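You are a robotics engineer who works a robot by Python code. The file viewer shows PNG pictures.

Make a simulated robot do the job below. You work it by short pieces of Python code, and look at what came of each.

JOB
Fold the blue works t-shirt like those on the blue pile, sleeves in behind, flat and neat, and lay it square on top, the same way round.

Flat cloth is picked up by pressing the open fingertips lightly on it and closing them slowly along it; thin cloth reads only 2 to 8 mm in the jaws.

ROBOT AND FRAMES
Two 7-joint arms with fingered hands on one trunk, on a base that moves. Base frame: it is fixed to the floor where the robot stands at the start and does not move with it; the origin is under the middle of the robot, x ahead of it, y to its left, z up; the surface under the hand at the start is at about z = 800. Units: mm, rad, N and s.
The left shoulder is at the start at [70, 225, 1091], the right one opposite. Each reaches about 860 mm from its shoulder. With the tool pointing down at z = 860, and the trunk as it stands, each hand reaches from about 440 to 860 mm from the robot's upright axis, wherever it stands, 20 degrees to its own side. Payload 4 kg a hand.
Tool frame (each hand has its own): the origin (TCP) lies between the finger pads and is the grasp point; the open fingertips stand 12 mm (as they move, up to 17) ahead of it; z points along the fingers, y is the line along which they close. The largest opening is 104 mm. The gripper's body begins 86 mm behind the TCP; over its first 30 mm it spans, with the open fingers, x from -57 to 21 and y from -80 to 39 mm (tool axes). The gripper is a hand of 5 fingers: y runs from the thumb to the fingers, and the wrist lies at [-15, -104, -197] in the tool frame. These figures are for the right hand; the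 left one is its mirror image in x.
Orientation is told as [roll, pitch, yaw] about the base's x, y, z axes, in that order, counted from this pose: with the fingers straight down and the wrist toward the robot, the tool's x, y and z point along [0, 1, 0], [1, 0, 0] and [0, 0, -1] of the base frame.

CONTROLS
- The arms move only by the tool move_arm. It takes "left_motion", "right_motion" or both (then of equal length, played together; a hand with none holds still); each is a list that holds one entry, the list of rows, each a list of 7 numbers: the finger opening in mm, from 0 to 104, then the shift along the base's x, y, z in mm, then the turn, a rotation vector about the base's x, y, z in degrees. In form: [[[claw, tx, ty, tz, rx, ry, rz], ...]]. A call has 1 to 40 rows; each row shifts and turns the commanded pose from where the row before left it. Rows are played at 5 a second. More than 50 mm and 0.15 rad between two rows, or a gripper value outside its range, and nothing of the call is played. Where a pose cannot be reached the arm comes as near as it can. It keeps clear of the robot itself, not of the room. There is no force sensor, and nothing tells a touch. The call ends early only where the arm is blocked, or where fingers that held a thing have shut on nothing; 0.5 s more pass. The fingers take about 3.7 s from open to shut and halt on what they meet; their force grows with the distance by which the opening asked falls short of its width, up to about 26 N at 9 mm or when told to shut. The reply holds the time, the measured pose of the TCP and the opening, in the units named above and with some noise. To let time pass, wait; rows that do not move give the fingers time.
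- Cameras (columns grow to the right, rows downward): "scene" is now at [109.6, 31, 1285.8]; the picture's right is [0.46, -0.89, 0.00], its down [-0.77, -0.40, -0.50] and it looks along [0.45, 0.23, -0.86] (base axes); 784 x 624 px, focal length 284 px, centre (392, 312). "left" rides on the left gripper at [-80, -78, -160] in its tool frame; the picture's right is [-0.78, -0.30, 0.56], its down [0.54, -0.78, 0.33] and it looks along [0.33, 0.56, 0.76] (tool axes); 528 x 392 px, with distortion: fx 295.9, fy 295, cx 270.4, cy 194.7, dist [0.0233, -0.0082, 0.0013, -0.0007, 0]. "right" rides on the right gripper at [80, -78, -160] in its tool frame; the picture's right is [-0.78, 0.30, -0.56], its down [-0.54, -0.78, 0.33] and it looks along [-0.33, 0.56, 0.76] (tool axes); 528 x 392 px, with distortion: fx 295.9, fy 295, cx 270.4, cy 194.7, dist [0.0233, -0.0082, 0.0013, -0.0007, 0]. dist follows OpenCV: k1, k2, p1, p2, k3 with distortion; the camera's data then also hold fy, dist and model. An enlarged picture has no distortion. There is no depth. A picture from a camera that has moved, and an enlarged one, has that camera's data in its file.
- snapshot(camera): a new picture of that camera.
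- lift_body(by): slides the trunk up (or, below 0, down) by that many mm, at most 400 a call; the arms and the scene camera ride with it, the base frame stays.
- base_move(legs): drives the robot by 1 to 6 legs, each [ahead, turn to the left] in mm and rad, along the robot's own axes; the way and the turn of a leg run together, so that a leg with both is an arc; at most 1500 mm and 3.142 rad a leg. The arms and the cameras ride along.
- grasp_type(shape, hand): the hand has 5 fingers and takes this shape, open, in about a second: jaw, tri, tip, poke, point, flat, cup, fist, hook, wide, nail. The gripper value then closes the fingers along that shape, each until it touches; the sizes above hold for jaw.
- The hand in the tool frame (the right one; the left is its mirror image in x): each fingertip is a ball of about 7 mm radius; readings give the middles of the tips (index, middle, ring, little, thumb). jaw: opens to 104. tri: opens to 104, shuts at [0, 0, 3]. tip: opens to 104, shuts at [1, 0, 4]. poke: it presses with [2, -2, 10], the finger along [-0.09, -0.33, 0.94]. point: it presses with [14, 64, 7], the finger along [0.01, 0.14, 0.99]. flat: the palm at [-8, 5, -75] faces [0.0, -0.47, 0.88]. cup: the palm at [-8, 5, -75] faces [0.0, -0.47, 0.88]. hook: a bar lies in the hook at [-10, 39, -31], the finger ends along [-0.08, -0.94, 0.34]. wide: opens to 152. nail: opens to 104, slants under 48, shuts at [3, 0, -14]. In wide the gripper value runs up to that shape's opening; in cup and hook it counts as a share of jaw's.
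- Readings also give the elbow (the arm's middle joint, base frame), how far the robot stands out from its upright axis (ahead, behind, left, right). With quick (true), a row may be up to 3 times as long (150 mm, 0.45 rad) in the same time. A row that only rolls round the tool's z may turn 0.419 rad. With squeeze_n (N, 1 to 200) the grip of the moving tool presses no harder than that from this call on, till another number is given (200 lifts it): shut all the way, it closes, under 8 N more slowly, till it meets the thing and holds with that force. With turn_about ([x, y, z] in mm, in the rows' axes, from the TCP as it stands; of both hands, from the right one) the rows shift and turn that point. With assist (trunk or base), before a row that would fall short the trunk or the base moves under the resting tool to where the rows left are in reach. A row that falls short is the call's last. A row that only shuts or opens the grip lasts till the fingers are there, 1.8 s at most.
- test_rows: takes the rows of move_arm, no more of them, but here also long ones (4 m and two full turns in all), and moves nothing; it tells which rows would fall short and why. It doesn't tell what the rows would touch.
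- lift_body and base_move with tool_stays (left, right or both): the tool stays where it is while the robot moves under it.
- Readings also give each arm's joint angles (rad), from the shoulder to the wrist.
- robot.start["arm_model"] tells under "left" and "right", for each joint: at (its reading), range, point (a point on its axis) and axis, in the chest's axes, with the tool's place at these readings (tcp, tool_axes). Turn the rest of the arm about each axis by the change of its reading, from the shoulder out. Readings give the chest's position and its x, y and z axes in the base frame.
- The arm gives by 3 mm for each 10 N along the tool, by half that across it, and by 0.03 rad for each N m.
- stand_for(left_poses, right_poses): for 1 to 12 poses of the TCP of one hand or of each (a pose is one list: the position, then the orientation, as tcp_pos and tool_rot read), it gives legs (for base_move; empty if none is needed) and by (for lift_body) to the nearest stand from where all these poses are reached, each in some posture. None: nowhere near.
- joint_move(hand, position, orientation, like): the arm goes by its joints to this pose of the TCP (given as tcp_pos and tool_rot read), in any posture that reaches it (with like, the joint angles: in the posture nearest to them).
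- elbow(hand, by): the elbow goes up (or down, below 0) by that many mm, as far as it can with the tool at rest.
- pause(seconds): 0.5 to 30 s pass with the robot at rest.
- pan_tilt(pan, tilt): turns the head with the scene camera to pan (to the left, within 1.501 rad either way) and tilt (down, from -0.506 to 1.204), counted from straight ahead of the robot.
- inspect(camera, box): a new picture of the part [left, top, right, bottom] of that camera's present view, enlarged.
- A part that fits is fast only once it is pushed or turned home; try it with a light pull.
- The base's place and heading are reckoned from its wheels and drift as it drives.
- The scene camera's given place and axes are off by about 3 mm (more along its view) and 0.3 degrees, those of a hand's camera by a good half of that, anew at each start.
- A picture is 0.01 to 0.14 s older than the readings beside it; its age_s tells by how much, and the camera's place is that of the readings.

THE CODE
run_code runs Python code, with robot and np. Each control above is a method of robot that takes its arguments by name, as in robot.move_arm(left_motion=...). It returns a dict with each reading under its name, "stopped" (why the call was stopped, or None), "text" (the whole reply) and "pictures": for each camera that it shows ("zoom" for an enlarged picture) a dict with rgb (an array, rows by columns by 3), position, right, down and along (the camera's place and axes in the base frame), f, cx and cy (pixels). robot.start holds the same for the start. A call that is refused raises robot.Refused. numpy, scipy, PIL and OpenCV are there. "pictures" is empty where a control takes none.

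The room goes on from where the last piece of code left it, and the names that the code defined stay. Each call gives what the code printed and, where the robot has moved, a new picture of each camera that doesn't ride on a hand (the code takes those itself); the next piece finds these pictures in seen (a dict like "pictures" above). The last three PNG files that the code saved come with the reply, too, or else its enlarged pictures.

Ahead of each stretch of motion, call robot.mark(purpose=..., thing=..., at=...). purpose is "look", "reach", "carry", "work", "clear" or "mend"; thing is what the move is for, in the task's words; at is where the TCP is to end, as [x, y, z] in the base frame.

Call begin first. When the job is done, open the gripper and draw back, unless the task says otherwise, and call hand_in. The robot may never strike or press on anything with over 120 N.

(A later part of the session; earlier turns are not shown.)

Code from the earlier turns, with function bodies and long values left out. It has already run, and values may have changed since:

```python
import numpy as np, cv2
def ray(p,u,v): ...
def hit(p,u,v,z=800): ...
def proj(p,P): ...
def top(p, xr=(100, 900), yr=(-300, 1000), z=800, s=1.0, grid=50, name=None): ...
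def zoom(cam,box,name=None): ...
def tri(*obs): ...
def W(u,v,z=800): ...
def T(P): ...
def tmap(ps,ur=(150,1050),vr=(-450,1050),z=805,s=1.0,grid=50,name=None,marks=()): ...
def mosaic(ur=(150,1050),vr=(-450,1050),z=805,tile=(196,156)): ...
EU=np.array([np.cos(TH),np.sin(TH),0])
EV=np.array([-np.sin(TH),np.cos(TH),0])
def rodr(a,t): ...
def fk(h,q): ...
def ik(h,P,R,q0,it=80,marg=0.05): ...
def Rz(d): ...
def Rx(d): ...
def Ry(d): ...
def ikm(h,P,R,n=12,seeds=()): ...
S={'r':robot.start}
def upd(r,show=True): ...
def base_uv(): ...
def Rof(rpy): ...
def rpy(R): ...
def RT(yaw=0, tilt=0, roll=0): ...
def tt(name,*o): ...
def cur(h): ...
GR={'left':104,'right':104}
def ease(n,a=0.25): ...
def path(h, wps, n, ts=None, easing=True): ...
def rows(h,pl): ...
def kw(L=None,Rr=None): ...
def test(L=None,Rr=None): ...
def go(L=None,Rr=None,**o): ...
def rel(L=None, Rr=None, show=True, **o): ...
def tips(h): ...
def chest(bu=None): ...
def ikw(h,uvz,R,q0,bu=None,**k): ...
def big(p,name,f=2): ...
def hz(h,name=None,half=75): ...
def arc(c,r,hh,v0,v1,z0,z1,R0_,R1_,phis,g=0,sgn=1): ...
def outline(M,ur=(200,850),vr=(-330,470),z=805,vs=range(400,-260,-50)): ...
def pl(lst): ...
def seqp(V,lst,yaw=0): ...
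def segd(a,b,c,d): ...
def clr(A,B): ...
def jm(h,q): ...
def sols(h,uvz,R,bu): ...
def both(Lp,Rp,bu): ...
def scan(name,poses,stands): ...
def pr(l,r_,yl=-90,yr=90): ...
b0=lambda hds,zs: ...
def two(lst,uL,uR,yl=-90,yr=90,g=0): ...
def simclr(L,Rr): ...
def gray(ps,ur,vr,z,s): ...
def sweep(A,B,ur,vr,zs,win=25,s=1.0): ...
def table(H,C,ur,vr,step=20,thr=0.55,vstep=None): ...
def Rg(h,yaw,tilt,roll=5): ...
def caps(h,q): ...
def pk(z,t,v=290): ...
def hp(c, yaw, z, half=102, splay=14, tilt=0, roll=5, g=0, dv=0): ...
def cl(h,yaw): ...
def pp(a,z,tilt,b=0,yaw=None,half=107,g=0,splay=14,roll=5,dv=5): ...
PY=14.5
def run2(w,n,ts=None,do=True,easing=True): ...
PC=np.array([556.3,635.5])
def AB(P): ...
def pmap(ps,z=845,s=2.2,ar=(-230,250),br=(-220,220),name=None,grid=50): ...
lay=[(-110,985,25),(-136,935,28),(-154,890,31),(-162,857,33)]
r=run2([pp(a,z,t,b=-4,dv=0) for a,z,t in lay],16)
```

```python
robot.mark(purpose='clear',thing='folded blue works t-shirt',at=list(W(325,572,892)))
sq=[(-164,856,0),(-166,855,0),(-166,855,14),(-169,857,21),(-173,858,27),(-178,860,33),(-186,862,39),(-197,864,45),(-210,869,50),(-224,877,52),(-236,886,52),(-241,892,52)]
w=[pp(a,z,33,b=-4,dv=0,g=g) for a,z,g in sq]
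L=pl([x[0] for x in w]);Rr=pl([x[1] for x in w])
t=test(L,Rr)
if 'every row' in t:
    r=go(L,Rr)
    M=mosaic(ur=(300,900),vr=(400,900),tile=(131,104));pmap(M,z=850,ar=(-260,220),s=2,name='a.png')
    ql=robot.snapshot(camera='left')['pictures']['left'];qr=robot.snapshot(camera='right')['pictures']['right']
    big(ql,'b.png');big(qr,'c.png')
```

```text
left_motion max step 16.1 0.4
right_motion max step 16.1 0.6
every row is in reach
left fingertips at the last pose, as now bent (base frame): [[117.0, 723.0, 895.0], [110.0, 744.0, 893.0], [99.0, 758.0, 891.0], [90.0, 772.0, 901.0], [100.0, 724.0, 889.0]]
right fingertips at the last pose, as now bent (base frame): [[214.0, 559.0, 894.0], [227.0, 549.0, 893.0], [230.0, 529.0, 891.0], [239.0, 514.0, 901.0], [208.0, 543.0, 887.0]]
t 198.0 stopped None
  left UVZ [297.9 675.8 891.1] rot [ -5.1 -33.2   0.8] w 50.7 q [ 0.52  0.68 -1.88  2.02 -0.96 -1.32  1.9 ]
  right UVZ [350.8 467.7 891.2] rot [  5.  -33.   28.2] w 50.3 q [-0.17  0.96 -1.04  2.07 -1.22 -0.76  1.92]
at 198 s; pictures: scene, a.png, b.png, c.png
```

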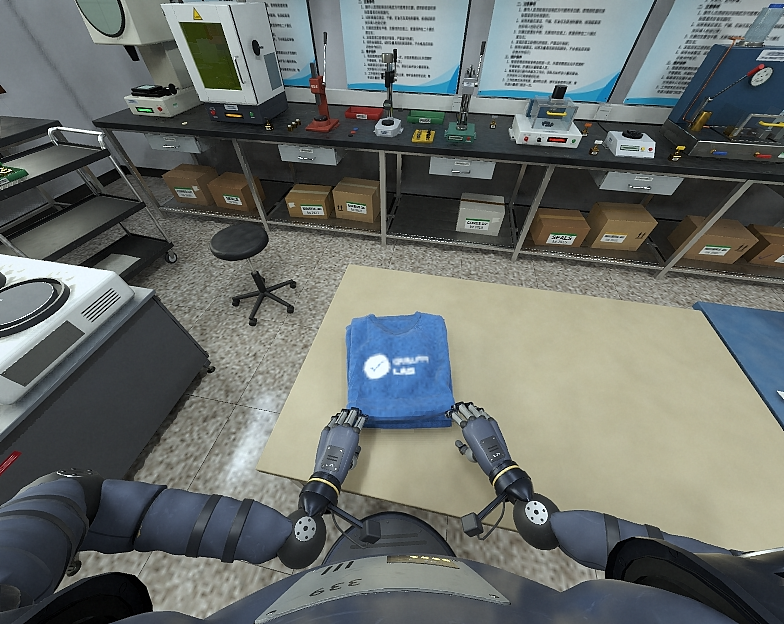

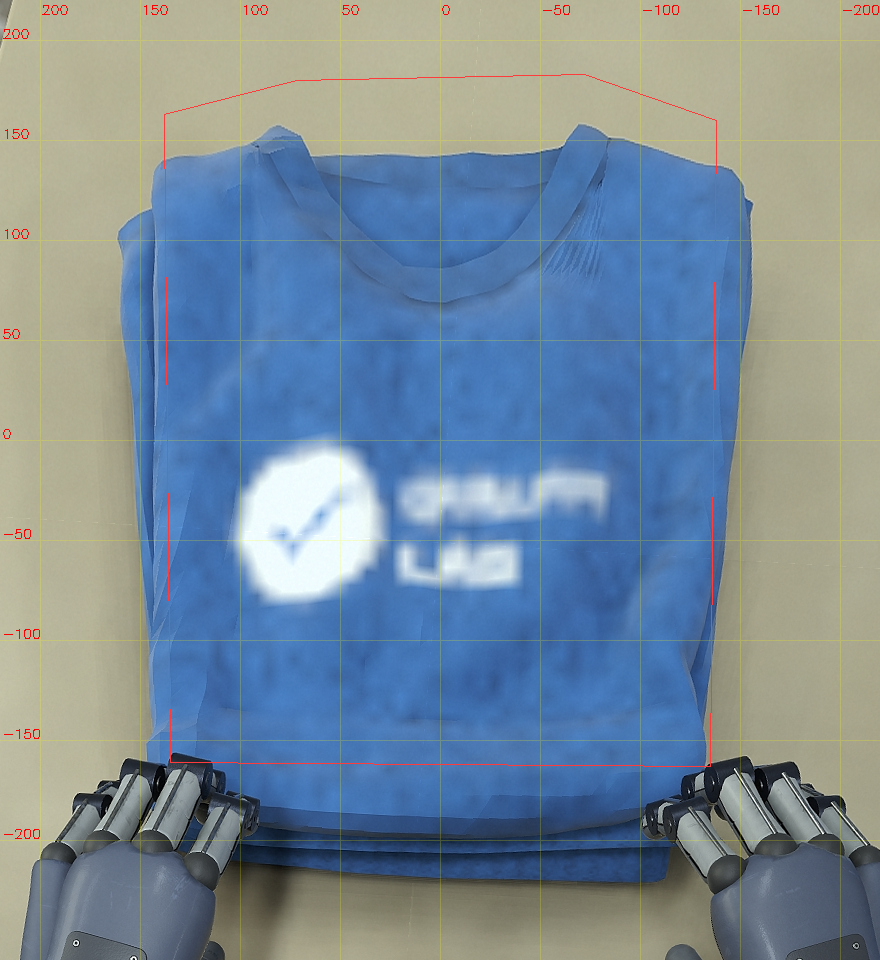

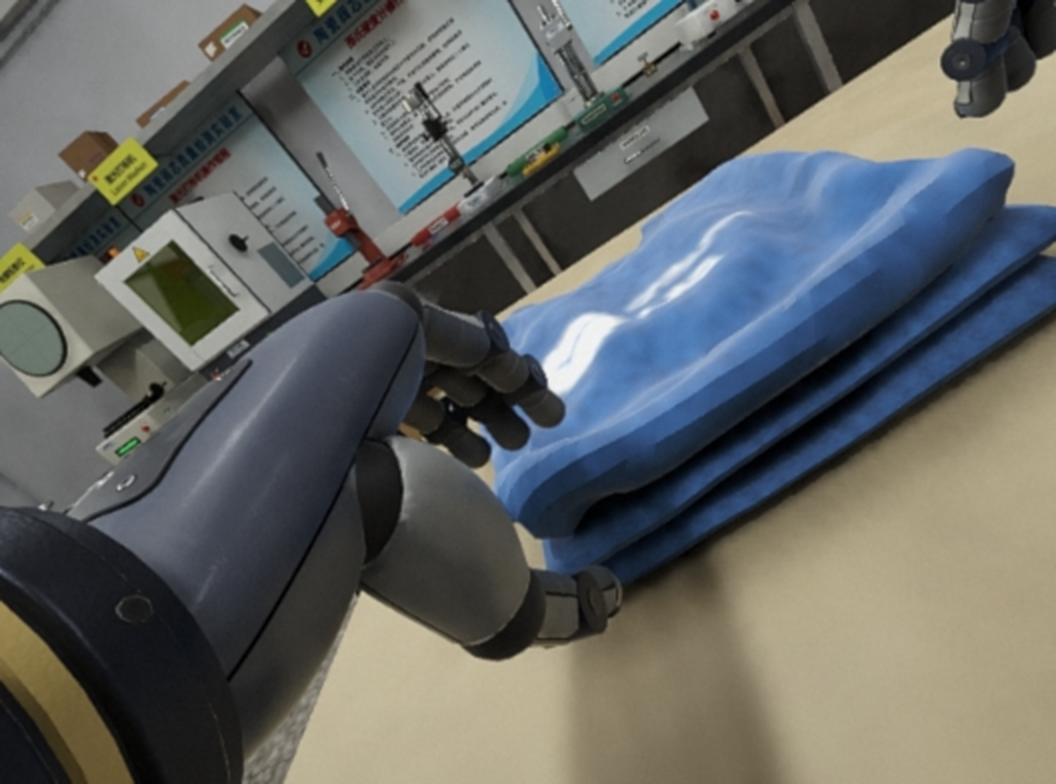

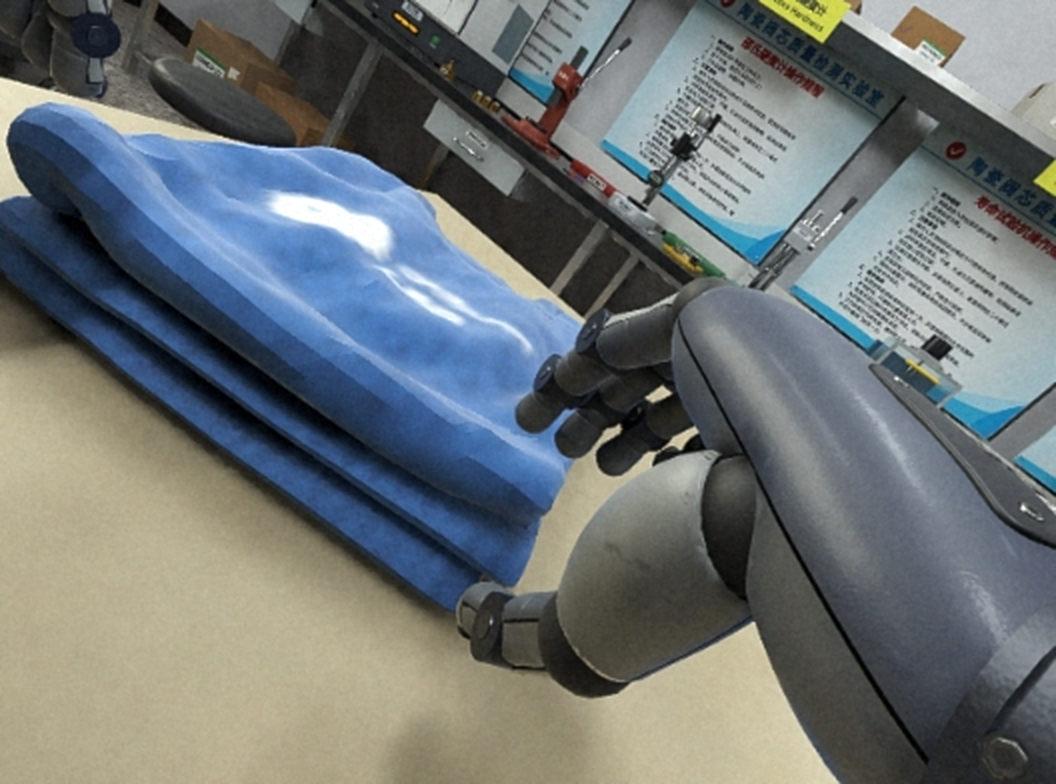

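```python
zl=zoom('left',[230,40,528,300],'a.png');zr=zoom('right',[0,30,320,300],'b.png')
ya=np.radians(PY);EA=np.cos(ya)*EU+np.sin(ya)*EV;EB=-np.sin(ya)*EU+np.cos(ya)*EV
def PW(a,b,z): return W(PC[0],PC[1],z)+a*EA+b*EB
def pgray(ps,z,ar,br):
    im=pmap(ps,z=z,s=1,ar=ar,br=br).astype(np.float32)
    m=(im[...,2]-im[...,0]>25)|(im.min(-1)>170)
    g=np.log(im.sum(-1)+10);g=cv2.GaussianBlur(g,(0,0),1.6)-cv2.GaussianBlur(g,(0,0),8)
    return g,cv2.erode(m.astype(np.uint8),np.ones((5,5),np.uint8))>0
def psweep(views,zs,ar=(-220,180),br=(-180,180),win=31):
    sc=[]
    for z in zs:
        G=[pgray(v,z,ar,br) for v in views];acc=0;cnt=0
        for i in range(len(G)):
            for j in range(i+1,len(G)):
                a,ma=G[i];b,mb=G[j];m=(ma&mb).astype(np.float32);bl=lambda x:cv2.blur(x,(win,win))
                n=bl(a*b*m)/np.sqrt(bl(a*a*m)*bl(b*b*m)+1e-12);ok=bl(m)>0.6
                acc=acc+np.where(ok,n,0);cnt=cnt+ok
        sc.append(np.where(cnt>0,acc/np.maximum(cnt,1),-1))
    sc=np.array(sc);return np.array(zs)[sc.argmax(0)],sc.max(0)
H,C=psweep([M,[zl],[zr]],np.arange(830,895,1.5));table(H,C,(-220,180),(-180,180),thr=0.45)
# skyline heights: where the silhouette of the left view meets assumed b lines
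for nm,p,uv in (('L hump',ql,(740/2,157/2)),('L hump2',ql,(830/2,152/2)),('L corner',ql,(980/2,150/2)),('R hump',qr,(340/2,148/2)),('R corner',qr,(55/2,103/2))):
    print(nm,[AB(hit(p,*uv,z=z)).tolist() for z in (860,870,880,890)])
```

```text
170  150  130  110   90   70   50   30   10  -10  -30  -50  -70  -90 -110 -130 -150 -170
 170    .    .    .    .    .    .    .    .    .    .    .    .    .    .    .    .    .    .
 150    .    .    .    .    .    .    .    .    .    .    .    .    .    .    .    .    .    .
 130    .    .    .    .    .    .    .    .    .    .    .    .  855    .  843    .    .    .
 110    .  840    .    .    .    .    .    .    .    .    .    .    .    .    .  833  830    .
  90    .    .    .  864  866  869    .  855  854  854    .    .    .    .    .  833  833    .
  70    .    .  867  861  839  869    .    .    .    .  860    .    .    .  840    .  834    .
  50    .    .  867  839  837    .    .  863  839    .    .    .    .    .    .    .    .    .
  30    .    .  866  863    .    .    .  863  863  861    .    .    .    .    .  866    .    .
  10    .    .  864  863  863    .  891  864  863  860  863    .    .    .    .  867    .    .
 -10    .    .  864  857  858    .  867  867  857  858  861  866  866    .  855    .    .    .
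 -30    .    .  864  855  855  858  867  867  858  858  861  864  866    .  834  861    .    .
 -50    .    .  864  854  855  894  864  864  858  858  860  863  866  866  855  866    .    .
 -70    .    .  864  855  890  864  867  861  860  860  861  863  863    .  839  839    .    .
 -90    .    .    .  861  857  894  866  863  861  860  861  863  855    .  869  848    .    .
-110    .    .    .    .    .    .  863  855  855  863  860  854  842    .    .    .    .    .
-130    .    .  864  863  866  843  861  876  854  855  851  852    .  887    .  848    .    .
-150    .    .    .  830    .  854    .    .  851    .    .  860  858  858    .  843    .    .
-170    .    .    .    .  836  867  866    .  869  833  833  870  870  833  873    .    .    .
-190    .    .    .    .  881  879  878  876  875  875    .    .    .    .  830    .    .    .
-210    .    .    .    .  882  882  879  878  876  876    .    .  851  890    .    .    .    .
L hump [[102.0, -157.0, 860.0], [62.0, -139.0, 870.0], [23.0, -121.0, 880.0], [-17.0, -102.0, 890.0]]
L hump2 [[-30.0, -149.0, 860.0], [-59.0, -132.0, 870.0], [-88.0, -114.0, 880.0], [-118.0, -97.0, 890.0]]
L corner [[-153.0, -137.0, 860.0], [-173.0, -121.0, 870.0], [-193.0, -104.0, 880.0], [-213.0, -87.0, 890.0]]
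R hump [[111.0, 158.0, 860.0], [71.0, 140.0, 870.0], [31.0, 121.0, 880.0], [-9.0, 102.0, 890.0]]
R corner [[-147.0, 163.0, 860.0], [-167.0, 144.0, 870.0], [-187.0, 125.0, 880.0], [-208.0, 105.0, 890.0]]
at 198 s; pictures: a.png, b.png
```

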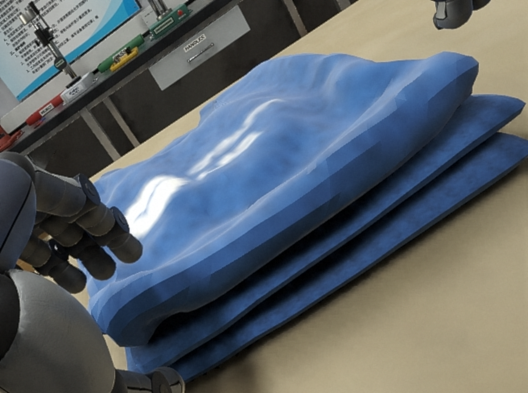

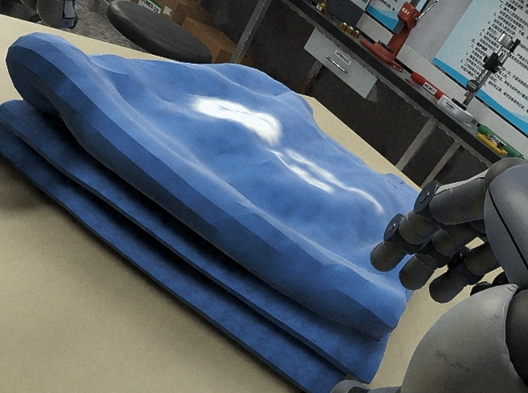

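```python
robot.mark(purpose='mend',thing='blue pile, nudge it back to its place',at=list(PW(-300,0,810)))
r=upd(robot.grasp_type(shape='flat',hand='left'),False)
r=upd(robot.grasp_type(shape='flat',hand='right'))
print(r['left_fingertips'],r['right_fingertips'],r['left_width'],r['right_width'])
ql=robot.snapshot(camera='left')['pictures']['left'];big(ql,'a.png')
M=mosaic(ur=(250,900),vr=(400,900),tile=(131,104));pmap(M,z=806,ar=(-300,220),s=1.8,name='b.png');
```

```text
t 199.8 stopped None
  left UVZ [298.  675.7 891. ] rot [ -5.2 -33.3   0.7] w 95.9 q [ 0.52  0.68 -1.88  2.02 -0.96 -1.32  1.9 ]
  right UVZ [351.  467.8 891.1] rot [  5.  -33.   28.2] w 0.0 q [-0.17  0.96 -1.04  2.07 -1.22 -0.76  1.92]
[[-11.2, 96.0, -25.8], [10.4, 106.0, -20.2], [32.1, 95.9, -24.0], [54.4, 76.3, -36.5], [-42.3, 55.4, -47.3]] [[10.4, 93.9, -21.7], [-10.9, 103.8, -17.0], [-31.7, 95.0, -20.8], [-53.5, 70.6, -30.9], [45.0, 53.5, -45.8]] 95.9 0.0
at 200 s; pictures: scene, a.png, b.png
```

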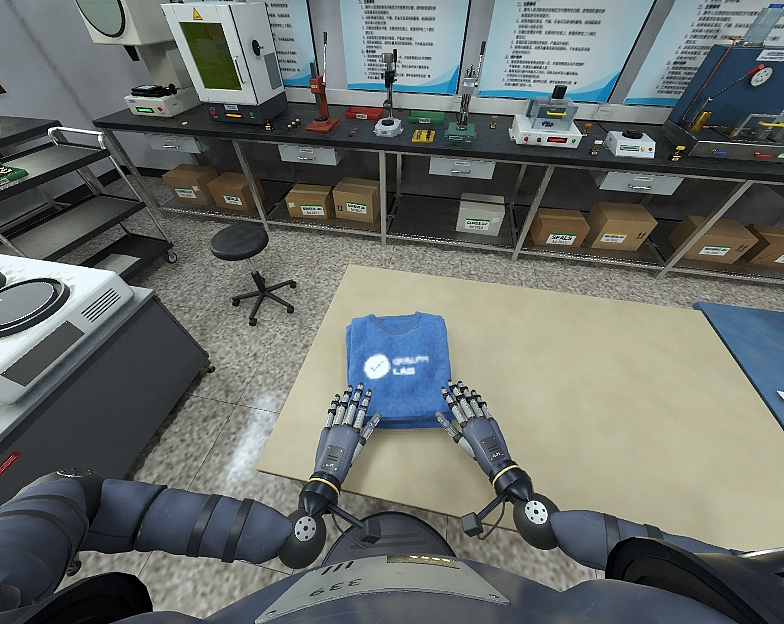

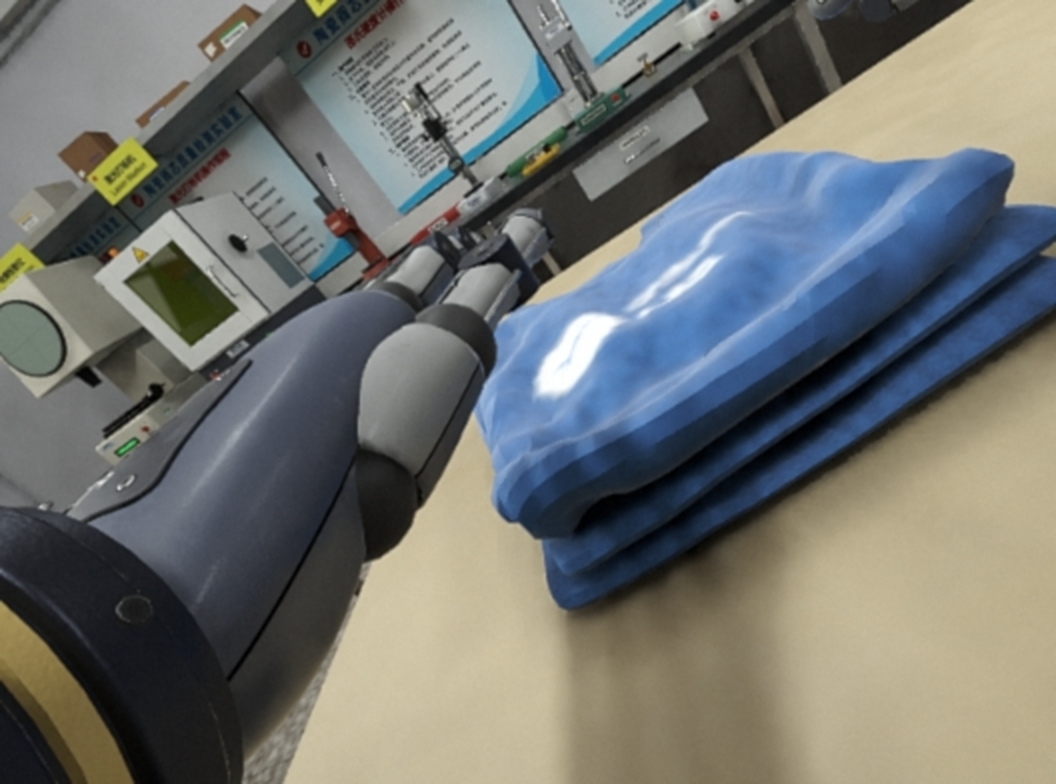

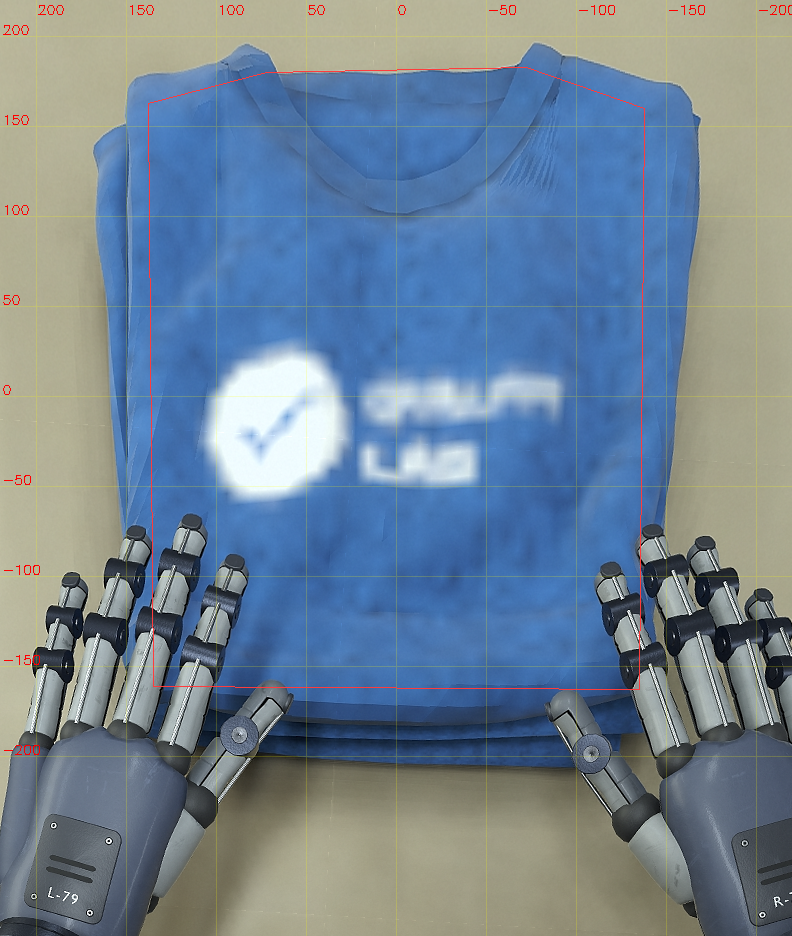

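```python
GR['left']=GR['right']=104
TIP={'left':np.array([10.5,105.5,-19.5]),'right':np.array([-10.5,105.5,-19.5])}
def fp(h,a,b,z,splay,tilt,roll=0):
    # pose from the middle fingertip's place in the pile's axes
    R=Rg(h,PY+(-splay if h=='left' else splay),tilt,roll);P=PW(a,b,z)-R@TIP[h]
    return (tuple(T(P)),R,104)
def fpair(a,b,z,splay,tilt,b0=0): return fp('left',a,b0+b,z,splay,tilt),fp('right',a,b0-b,z,splay,tilt)
def ptips(h):
    p,R=cur(h);return np.array([AB(x) for x in np.array(S['r'][h+'_fingertips'])@R.T+p])
print(ptips('left')[1],ptips('right')[1])
w=[fpair(-215,85,930,18,20,8),fpair(-232,80,860,22,3,8),fpair(-226,78,815,24,-7,8),fpair(-218,78,809,24,-7,8)]
L=path('left',[x[0] for x in w],15,ts=[.3,.6,.88,1]);Rr=path('right',[x[1] for x in w],15,ts=[.3,.6,.88,1])
print(simclr(L,Rr),[AB(P+R@TIP['left']).tolist() for P,R,g in L])
t=test(L,Rr)
if 'every row' in t:
    r=go(L,Rr);print(ptips('left'),ptips('right'))
    big(robot.snapshot(camera='left')['pictures']['left'],'a.png');big(robot.snapshot(camera='right')['pictures']['right'],'b.png')
```

```text
[-161.   97.  965.] [-162. -104.  961.]
69 [[-167.0, 97.0, 963.0], [-179.0, 96.0, 958.0], [-193.0, 95.0, 951.0], [-206.0, 94.0, 941.0], [-215.0, 93.0, 929.0], [-222.0, 92.0, 913.0], [-228.0, 91.0, 894.0], [-232.0, 90.0, 874.0], [-232.0, 88.0, 857.0], [-230.0, 87.0, 843.0], [-229.0, 86.0, 830.0], [-227.0, 86.0, 818.0], [-224.0, 86.0, 812.0], [-220.0, 86.0, 810.0], [-218.0, 86.0, 809.0]]
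left_motion max step 17.6 4.6
right_motion max step 18.0 4.6
every row is in reach
left fingertips at the last pose, as now bent (base frame): [[123.0, 703.0, 816.0], [130.0, 726.0, 810.0], [119.0, 748.0, 815.0], [97.0, 768.0, 829.0], [90.0, 670.0, 843.0]]
right fingertips at the last pose, as now bent (base frame): [[184.0, 596.0, 813.0], [208.0, 591.0, 807.0], [220.0, 572.0, 812.0], [225.0, 541.0, 825.0], [135.0, 586.0, 842.0]]
t 203.2 stopped None
  left UVZ [215.7 671.  802.6] rot [ 0.   7.4 -9.4] w 95.9 q [ 0.62  0.63 -1.87  2.01 -0.09 -1.18  1.48]
  right UVZ [272.9 455.  802.9] rot [ 0.2  6.7 38.6] w 95.9 q [ 0.11  0.9  -1.26  2.07 -0.11 -0.91  1.05]
[[-235.   70.  816.]
 [-218.   86.  809.]
 [-216.  110.  813.]
 [-225.  137.  829.]
 [-280.   57.  841.]] [[-234.  -53.  816.]
 [-217.  -70.  810.]
 [-215.  -93.  815.]
 [-225. -123.  831.]
 [-278.  -43.  843.]]
at 203 s; pictures: scene, a.png, b.png
```

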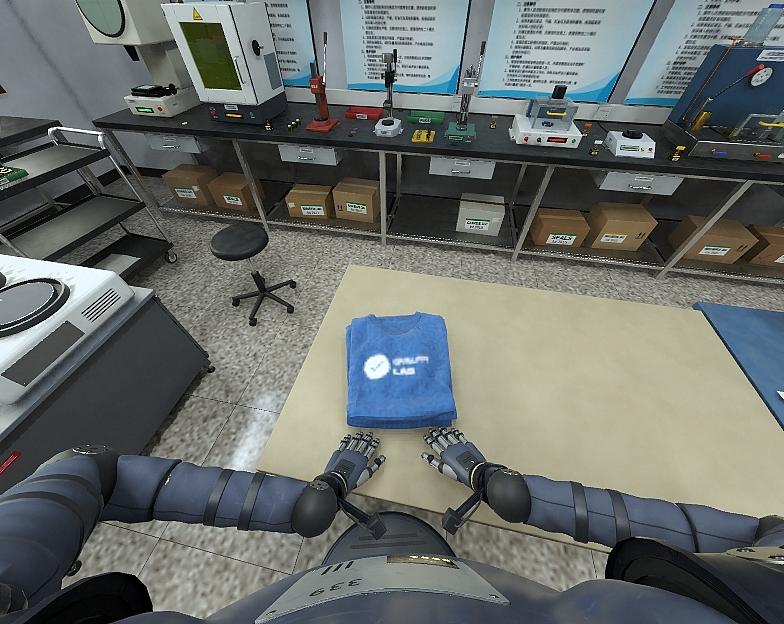

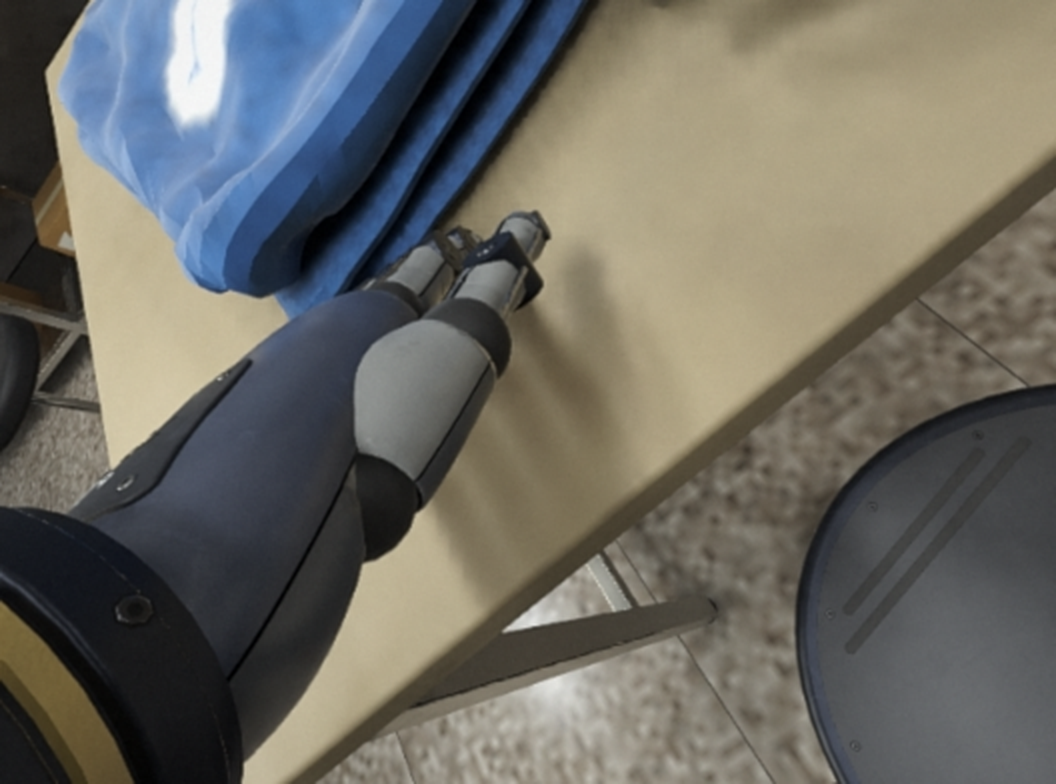

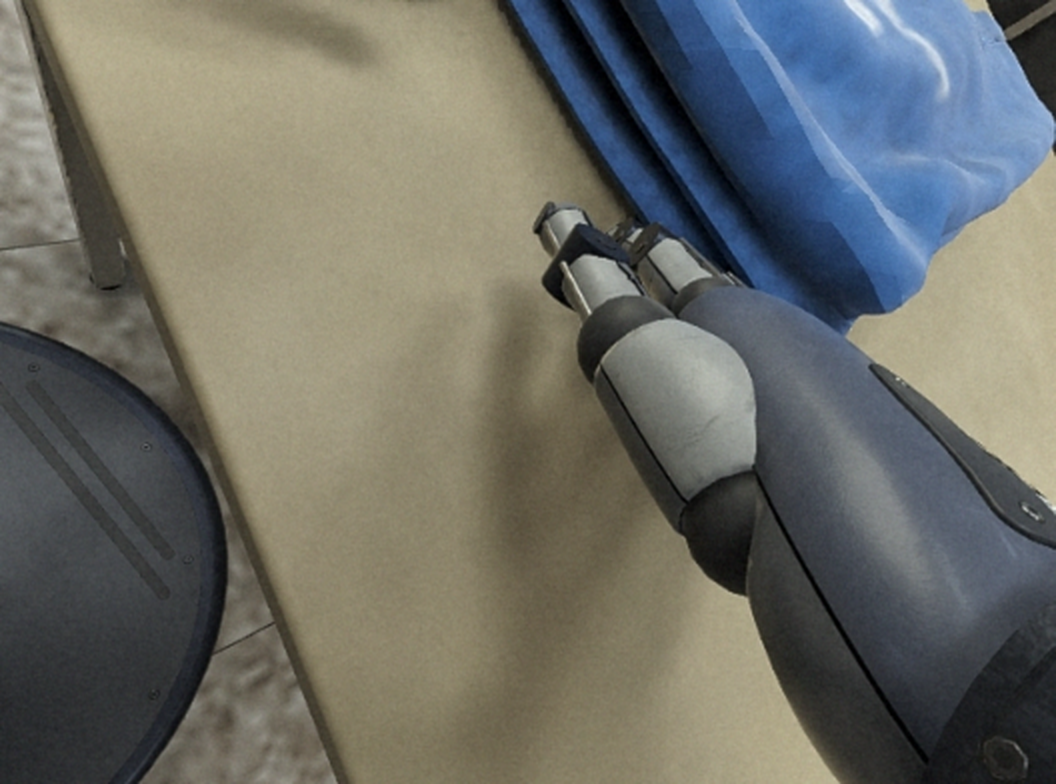

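```python
robot.mark(purpose='mend',thing='blue pile, nudge it back to its place',at=list(cur('left')[0]+39*EA))
ca,sa=np.cos(ya),np.sin(ya)
e=np.diff(np.r_[0,ease(9)])
r=rel([(104,39*x*ca,39*x*sa,-1.0 if i==0 else 0) for i,x in enumerate(e)],[(104,36*x*ca,36*x*sa,-1.5 if i==0 else 0) for i,x in enumerate(e)])
print(ptips('left')[1],ptips('right')[1])
M=mosaic(ur=(250,900),vr=(400,900),tile=(131,104));pmap(M,z=829,ar=(-240,240),s=2,name='a.png')
big(robot.snapshot(camera='left')['pictures']['left'],'b.png')
```

```text
t 205.4 stopped None
  left UVZ [253.5 680.7 801.7] rot [ 0.1  7.3 -9.4] w 95.9 q [ 0.69  0.62 -1.84  1.95 -0.   -1.11  1.44]
  right UVZ [307.2 463.8 801.7] rot [ 0.3  7.  38.7] w 95.9 q [ 0.19  0.87 -1.25  2.01  0.01 -0.89  0.98]
[-180.   85.  807.] [-181.  -70.  808.]
at 206 s; pictures: scene, a.png, b.png
```

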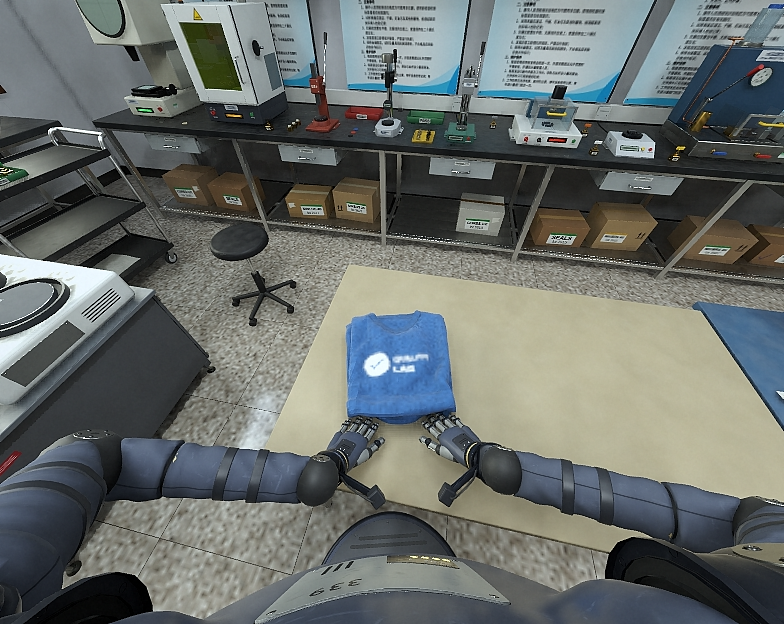

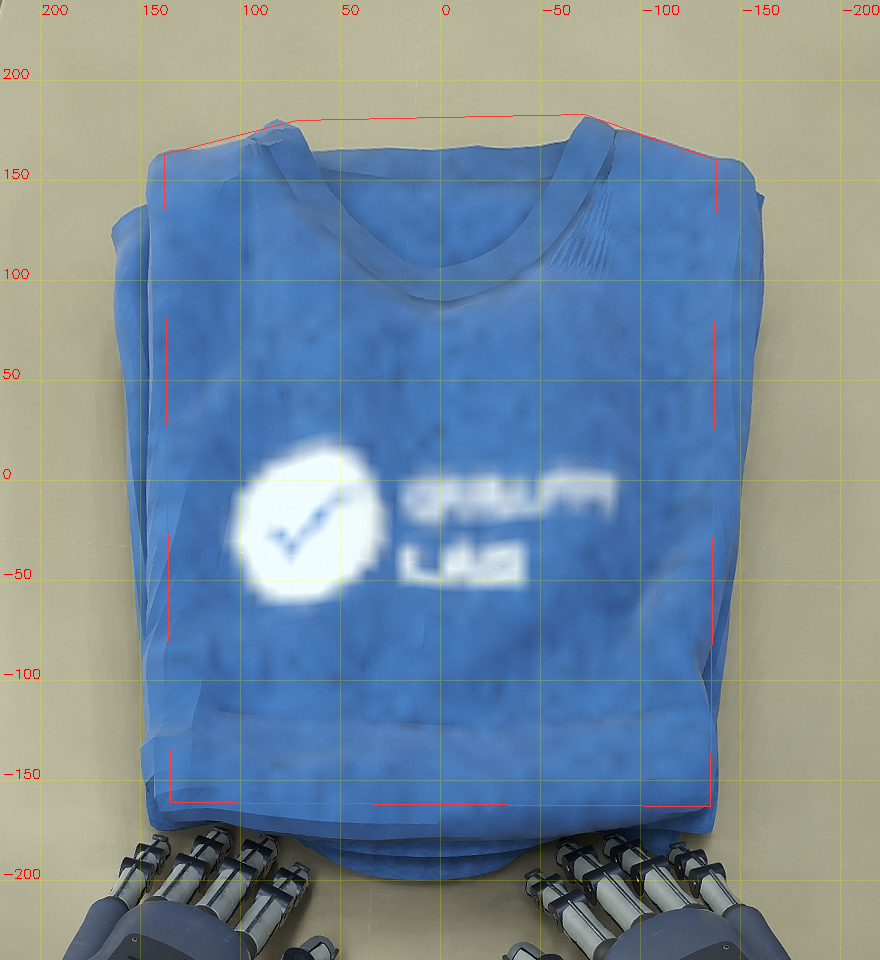

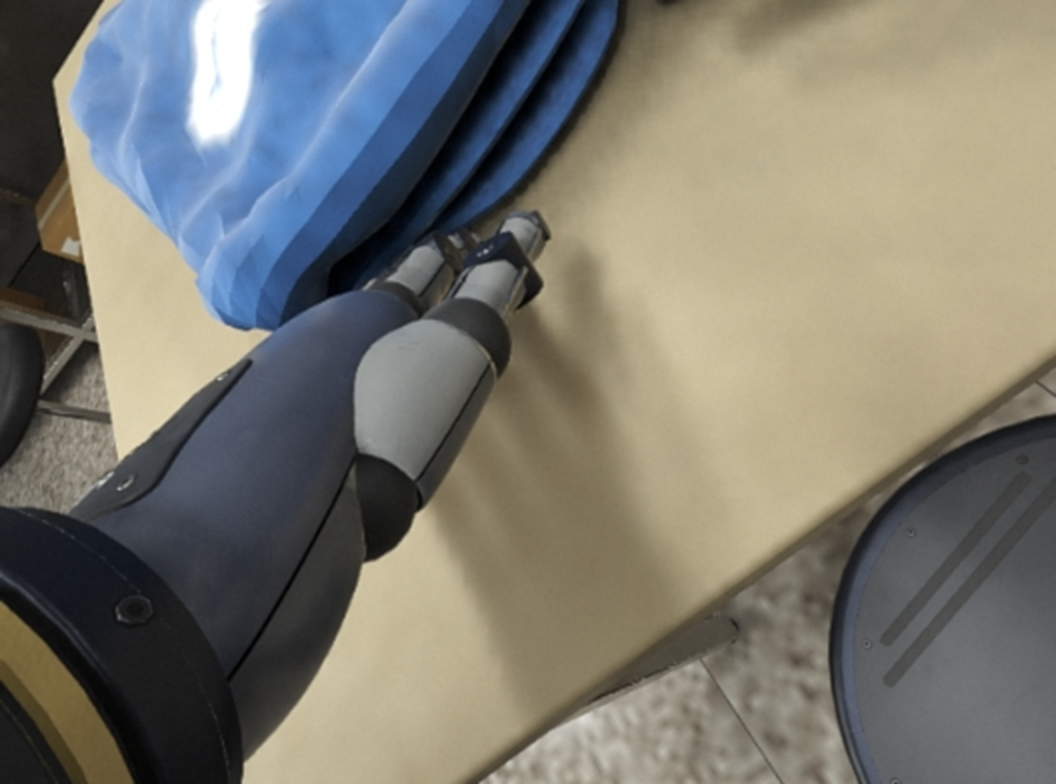

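```python
robot.mark(purpose='clear',thing='blue pile',at=list(fp('left',-228,100,880,30,8)[0][0]*EU+fp('left',-228,100,880,30,8)[0][1]*EV+np.array([0,0,850])))
w=[fpair(-215,78,809,24,-7,8),fpair(-232,80,830,25,-4,8),fpair(-236,86,885,28,8,6)]
L=path('left',[x[0] for x in w],13,ts=[.4,.65,1]);Rr=path('right',[x[1] for x in w],13,ts=[.4,.65,1])
t=test(L,Rr)
if 'every row' in t:
    r=go(L,Rr)
    M=mosaic(ur=(250,900),vr=(400,900),tile=(131,104));pmap(M,z=829,ar=(-240,240),s=2,name='a.png')
    ql=robot.snapshot(camera='left')['pictures']['left'];qr=robot.snapshot(camera='right')['pictures']['right']
    big(ql,'b.png');big(qr,'c.png')
```

```text
left_motion max step 9.4 3.2
right_motion max step 9.1 3.2
every row is in reach
left fingertips at the last pose, as now bent (base frame): [[102.0, 701.0, 890.0], [112.0, 724.0, 885.0], [101.0, 746.0, 888.0], [78.0, 767.0, 897.0], [61.0, 671.0, 906.0]]
right fingertips at the last pose, as now bent (base frame): [[174.0, 578.0, 889.0], [199.0, 575.0, 884.0], [212.0, 556.0, 888.0], [219.0, 524.0, 897.0], [128.0, 557.0, 905.0]]
t 208.8 stopped None
  left UVZ [203.9 679.9 851.2] rot [ -0.3  -8.4 -13.7] w 95.9 q [ 0.56  0.78 -1.95  2.18 -0.54 -1.17  1.58]
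  right UVZ [266.  437.7 850.5] rot [-0.4 -7.9 42.4] w 95.9 q [-0.09  1.07 -1.19  2.2  -0.57 -0.74  1.3 ]
at 209 s; pictures: scene, a.png, b.png, c.png
```

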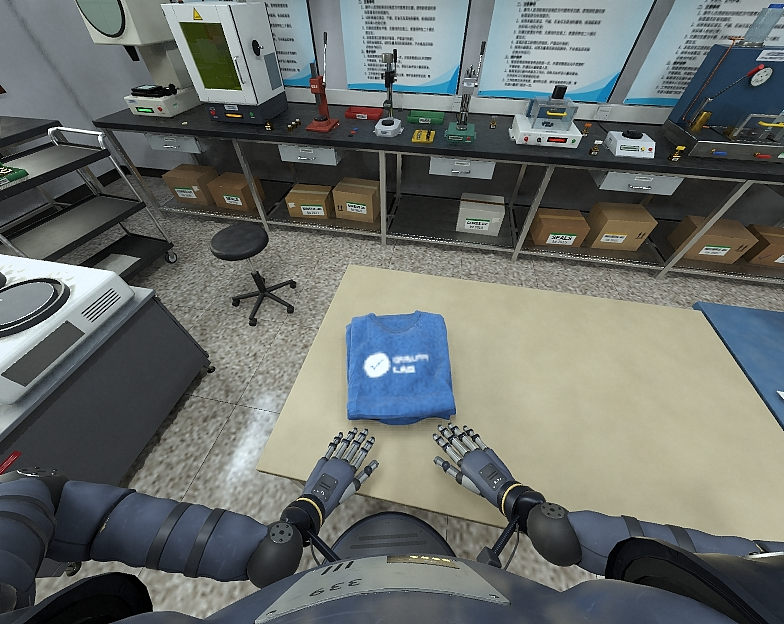

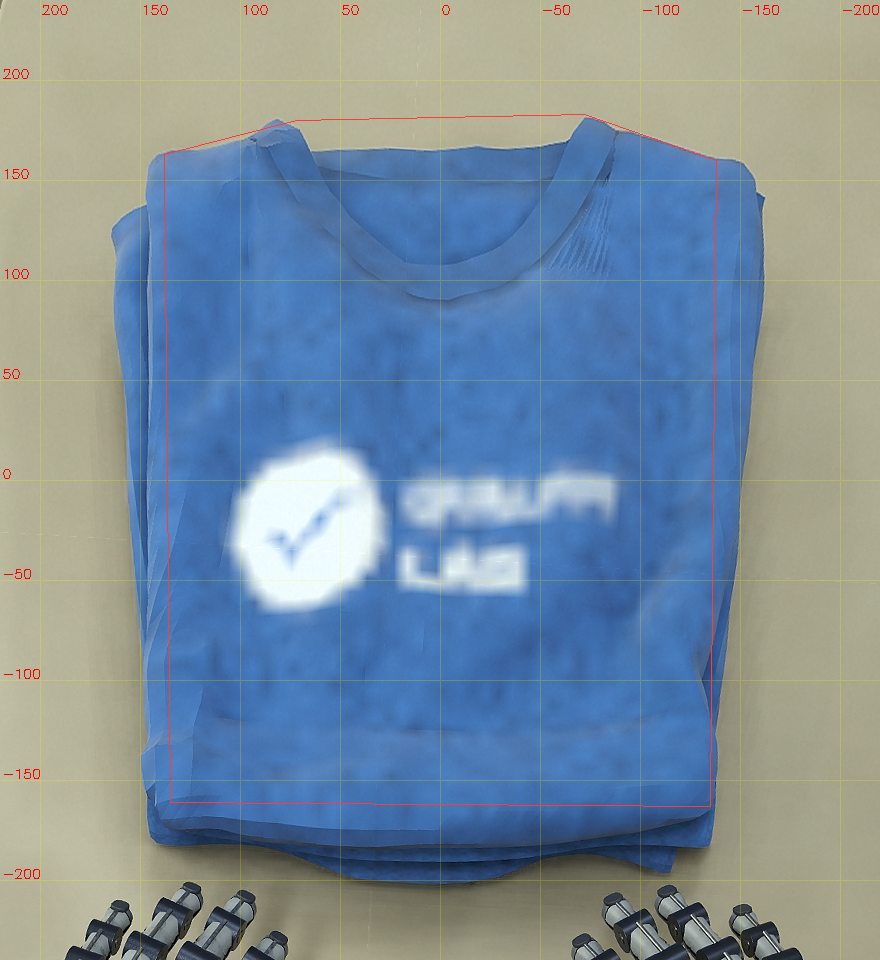

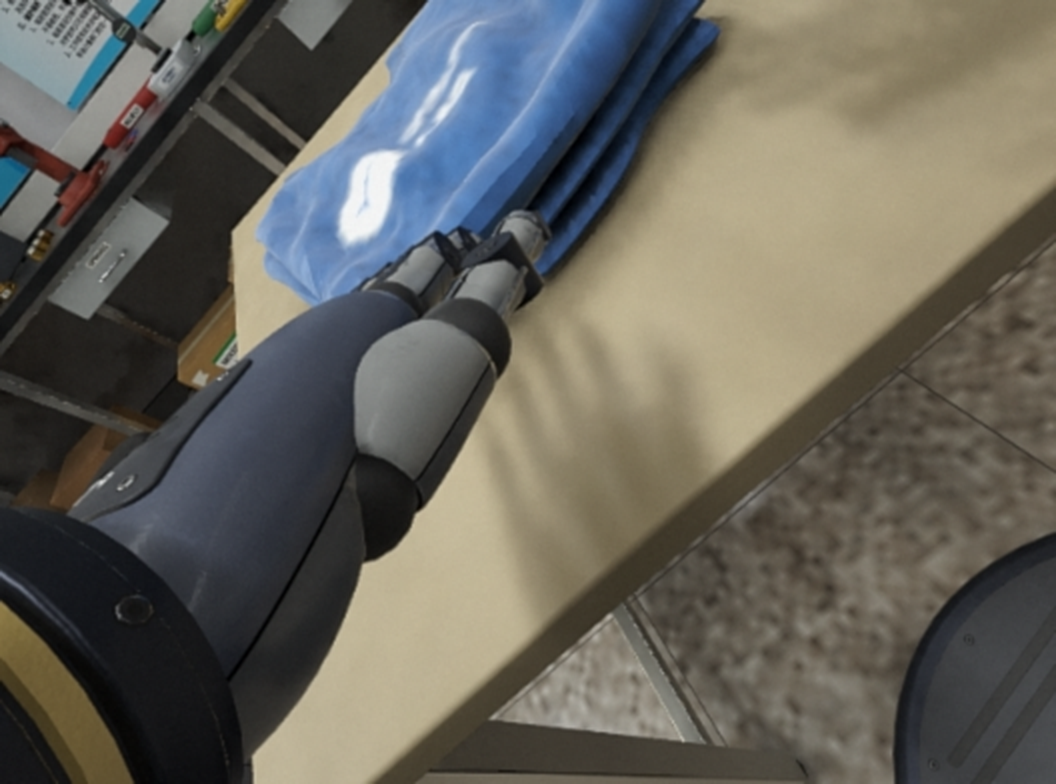

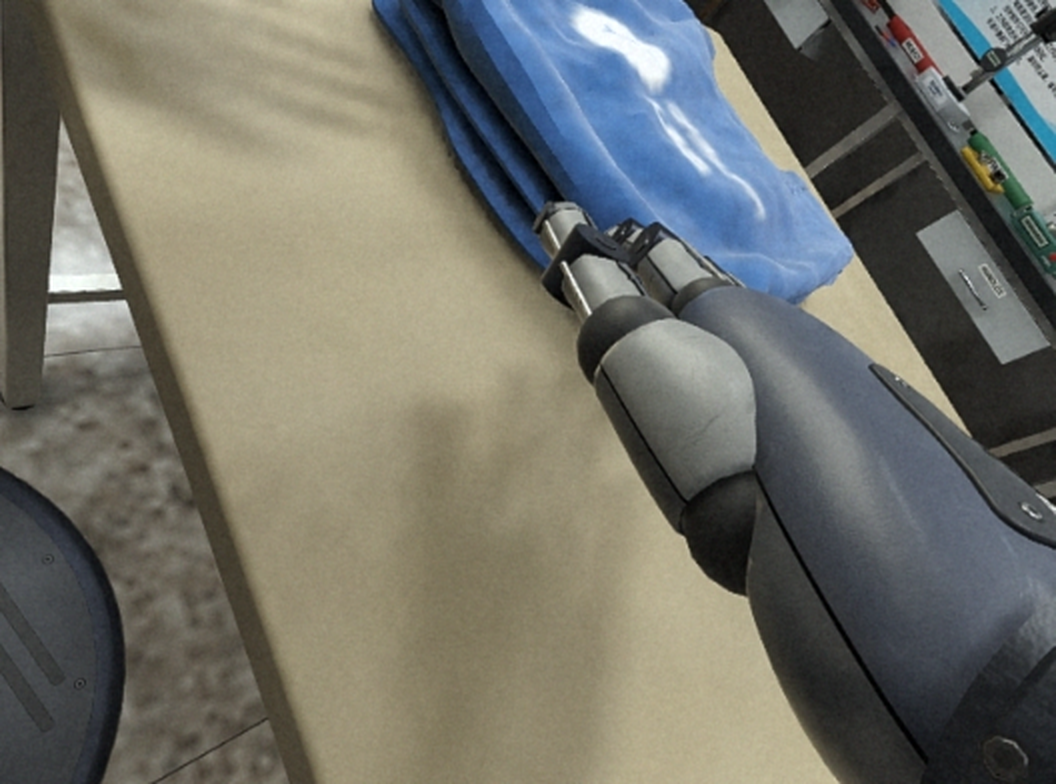

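```python
zl=zoom('left',[110,0,380,200],'a.png');zr=zoom('right',[170,0,440,200],'b.png')
H,C=psweep([M,[zl],[zr]],np.arange(830,895,1.5));table(H,C,(-220,180),(-180,180),thr=0.45)
zoom('scene',[335,300,470,435],'c.png');
```

```text
170  150  130  110   90   70   50   30   10  -10  -30  -50  -70  -90 -110 -130 -150 -170
 170    .    .  843    .    .    .    .    .    .    .    .    .    .    .    .  840    .    .
 150    .    .  848    .    .    .    .    .    .    .    .    .    .    .    .  843    .    .
 130    .    .    .    .    .  863    .    .    .    .    .    .  858  858    .    .  839    .
 110    .    .    .    .    .    .    .  852    .    .    .    .    .    .    .  834  846    .
  90    .    .    .    .    .  873    .  860  858  858    .  833    .    .    .  858  851    .
  70    .    .    .    .    .  872    .    .    .  864  864    .    .    .    .  861  830    .
  50    .    .  863  864    .  885    .  869  869  864  864    .    .    .    .  864    .    .
  30    .    .    .    .    .    .  873  878  869  867    .    .    .    .    .  851    .    .
  10    .    .    .  857    .    .  888    .  866    .    .    .    .  870    .  875    .    .
 -10    .    .  830  860    .  852  861  863  861    .  837    .    .  867  854  854    .    .
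 -30    .    .    .  894    .    .  864  863    .    .    .    .    .  869    .  884    .    .
 -50    .    .    .  885  888    .  867  864    .    .    .    .    .    .  866  869    .    .
 -70    .    .    .  855  893  870    .    .    .    .    .    .    .  866  866    .    .    .
 -90    .    .    .  875    .    .    .    .    .    .  857  857  837  861  861    .    .    .
-110    .    .    .    .    .    .    .    .    .  851  852    .    .  858    .    .    .    .
-130    .    .    .  878  878    .    .    .    .    .    .    .  852    .    .    .    .    .
-150    .    .    .    .  878    .  834    .    .    .  830  831  830    .    .    .    .    .
-170    .    .    .    .  873  875  867    .    .    .  840  875  882  884    .    .    .    .
-190    .    .    .    .    .    .    .    .    .    .    .  873    .    .    .    .    .    .
-210    .    .    .    .    .    .  878    .    .  867  876  879    .    .    .    .    .    .
at 209 s; pictures: a.png, b.png, c.png
```

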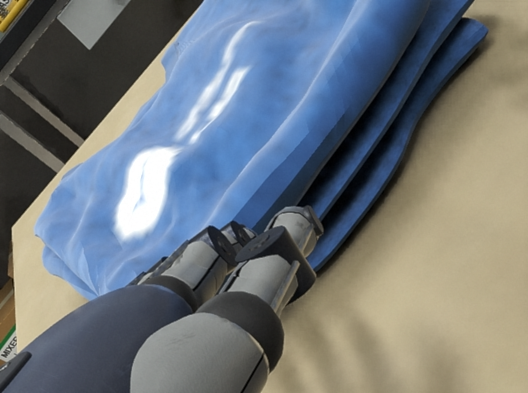

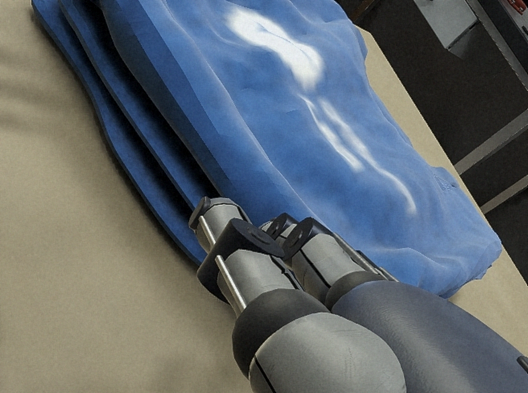

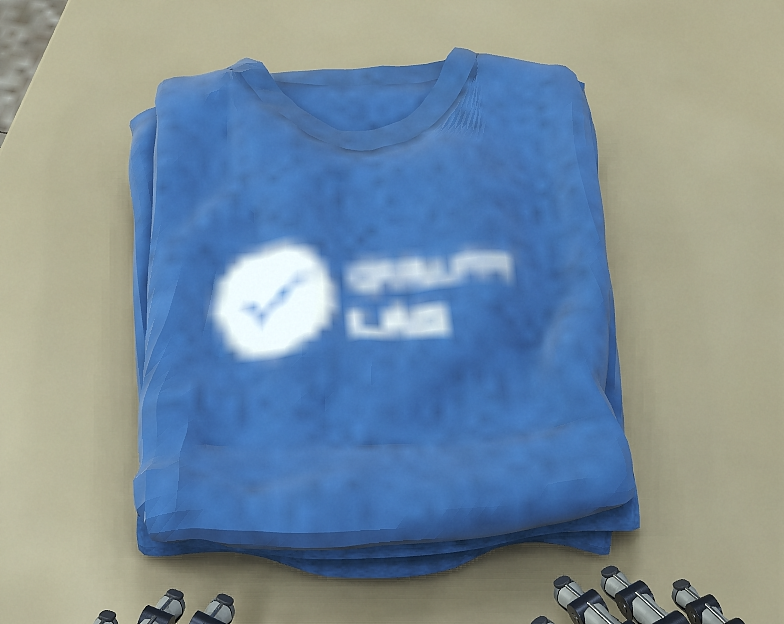

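```python
robot.mark(purpose='work',thing='folded blue works t-shirt, pat its fold flat',at=list(W(*fp('left',-146,30,851,70,29)[0])))
w=[fpair(-205,70,915,45,20,2),fpair(-150,34,912,68,29,2),fpair(-146,30,885,70,29,2),fpair(-146,30,851,70,29,2)]
ts=[.3,.6,.75,1]
L=path('left',[x[0] for x in w],20,ts=ts);Rr=path('right',[x[1] for x in w],20,ts=ts)
L+=[L[-1]]*2;Rr+=[Rr[-1]]*2
print(simclr(L,Rr))
t=test(L,Rr)
if 'every row' in t:
    r=go(L,Rr);print(ptips('left'),ptips('right'))
    zoom('scene',[310,300,500,450],'a.png')
    big(robot.snapshot(camera='left')['pictures']['left'],'b.png')
```

```text
153
left_motion max step 22.4 4.9
right_motion max step 22.4 4.9
every row is in reach
left fingertips at the last pose, as now bent (base frame): [[197.0, 706.0, 851.0], [220.0, 716.0, 850.0], [227.0, 739.0, 851.0], [222.0, 772.0, 851.0], [144.0, 713.0, 851.0]]
right fingertips at the last pose, as now bent (base frame): [[229.0, 651.0, 852.0], [250.0, 666.0, 851.0], [272.0, 661.0, 851.0], [300.0, 639.0, 851.0], [210.0, 602.0, 852.0]]
t 213.7 stopped None
  left UVZ [351.  691.7 783.1] rot [  0.2 -28.7 -55.7] w 95.9 q [ 0.95  0.57 -2.24  1.36 -1.99 -0.57  3.01]
  right UVZ [404.  490.7 783.2] rot [  0.4 -29.3  84.4] w 0.0 q [ 0.1   0.65 -0.7   1.27 -0.94  0.77  1.19]
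[[-171.   34.  852.]
 [-146.   30.  851.]
 [-129.   47.  852.]
 [-117.   78.  852.]
 [-214.   66.  851.]] [[-169.  -30.  852.]
 [-145.  -28.  852.]
 [-129.  -44.  852.]
 [-115.  -75.  851.]
 [-210.  -63.  853.]]
at 214 s; pictures: scene, a.png, b.png
```

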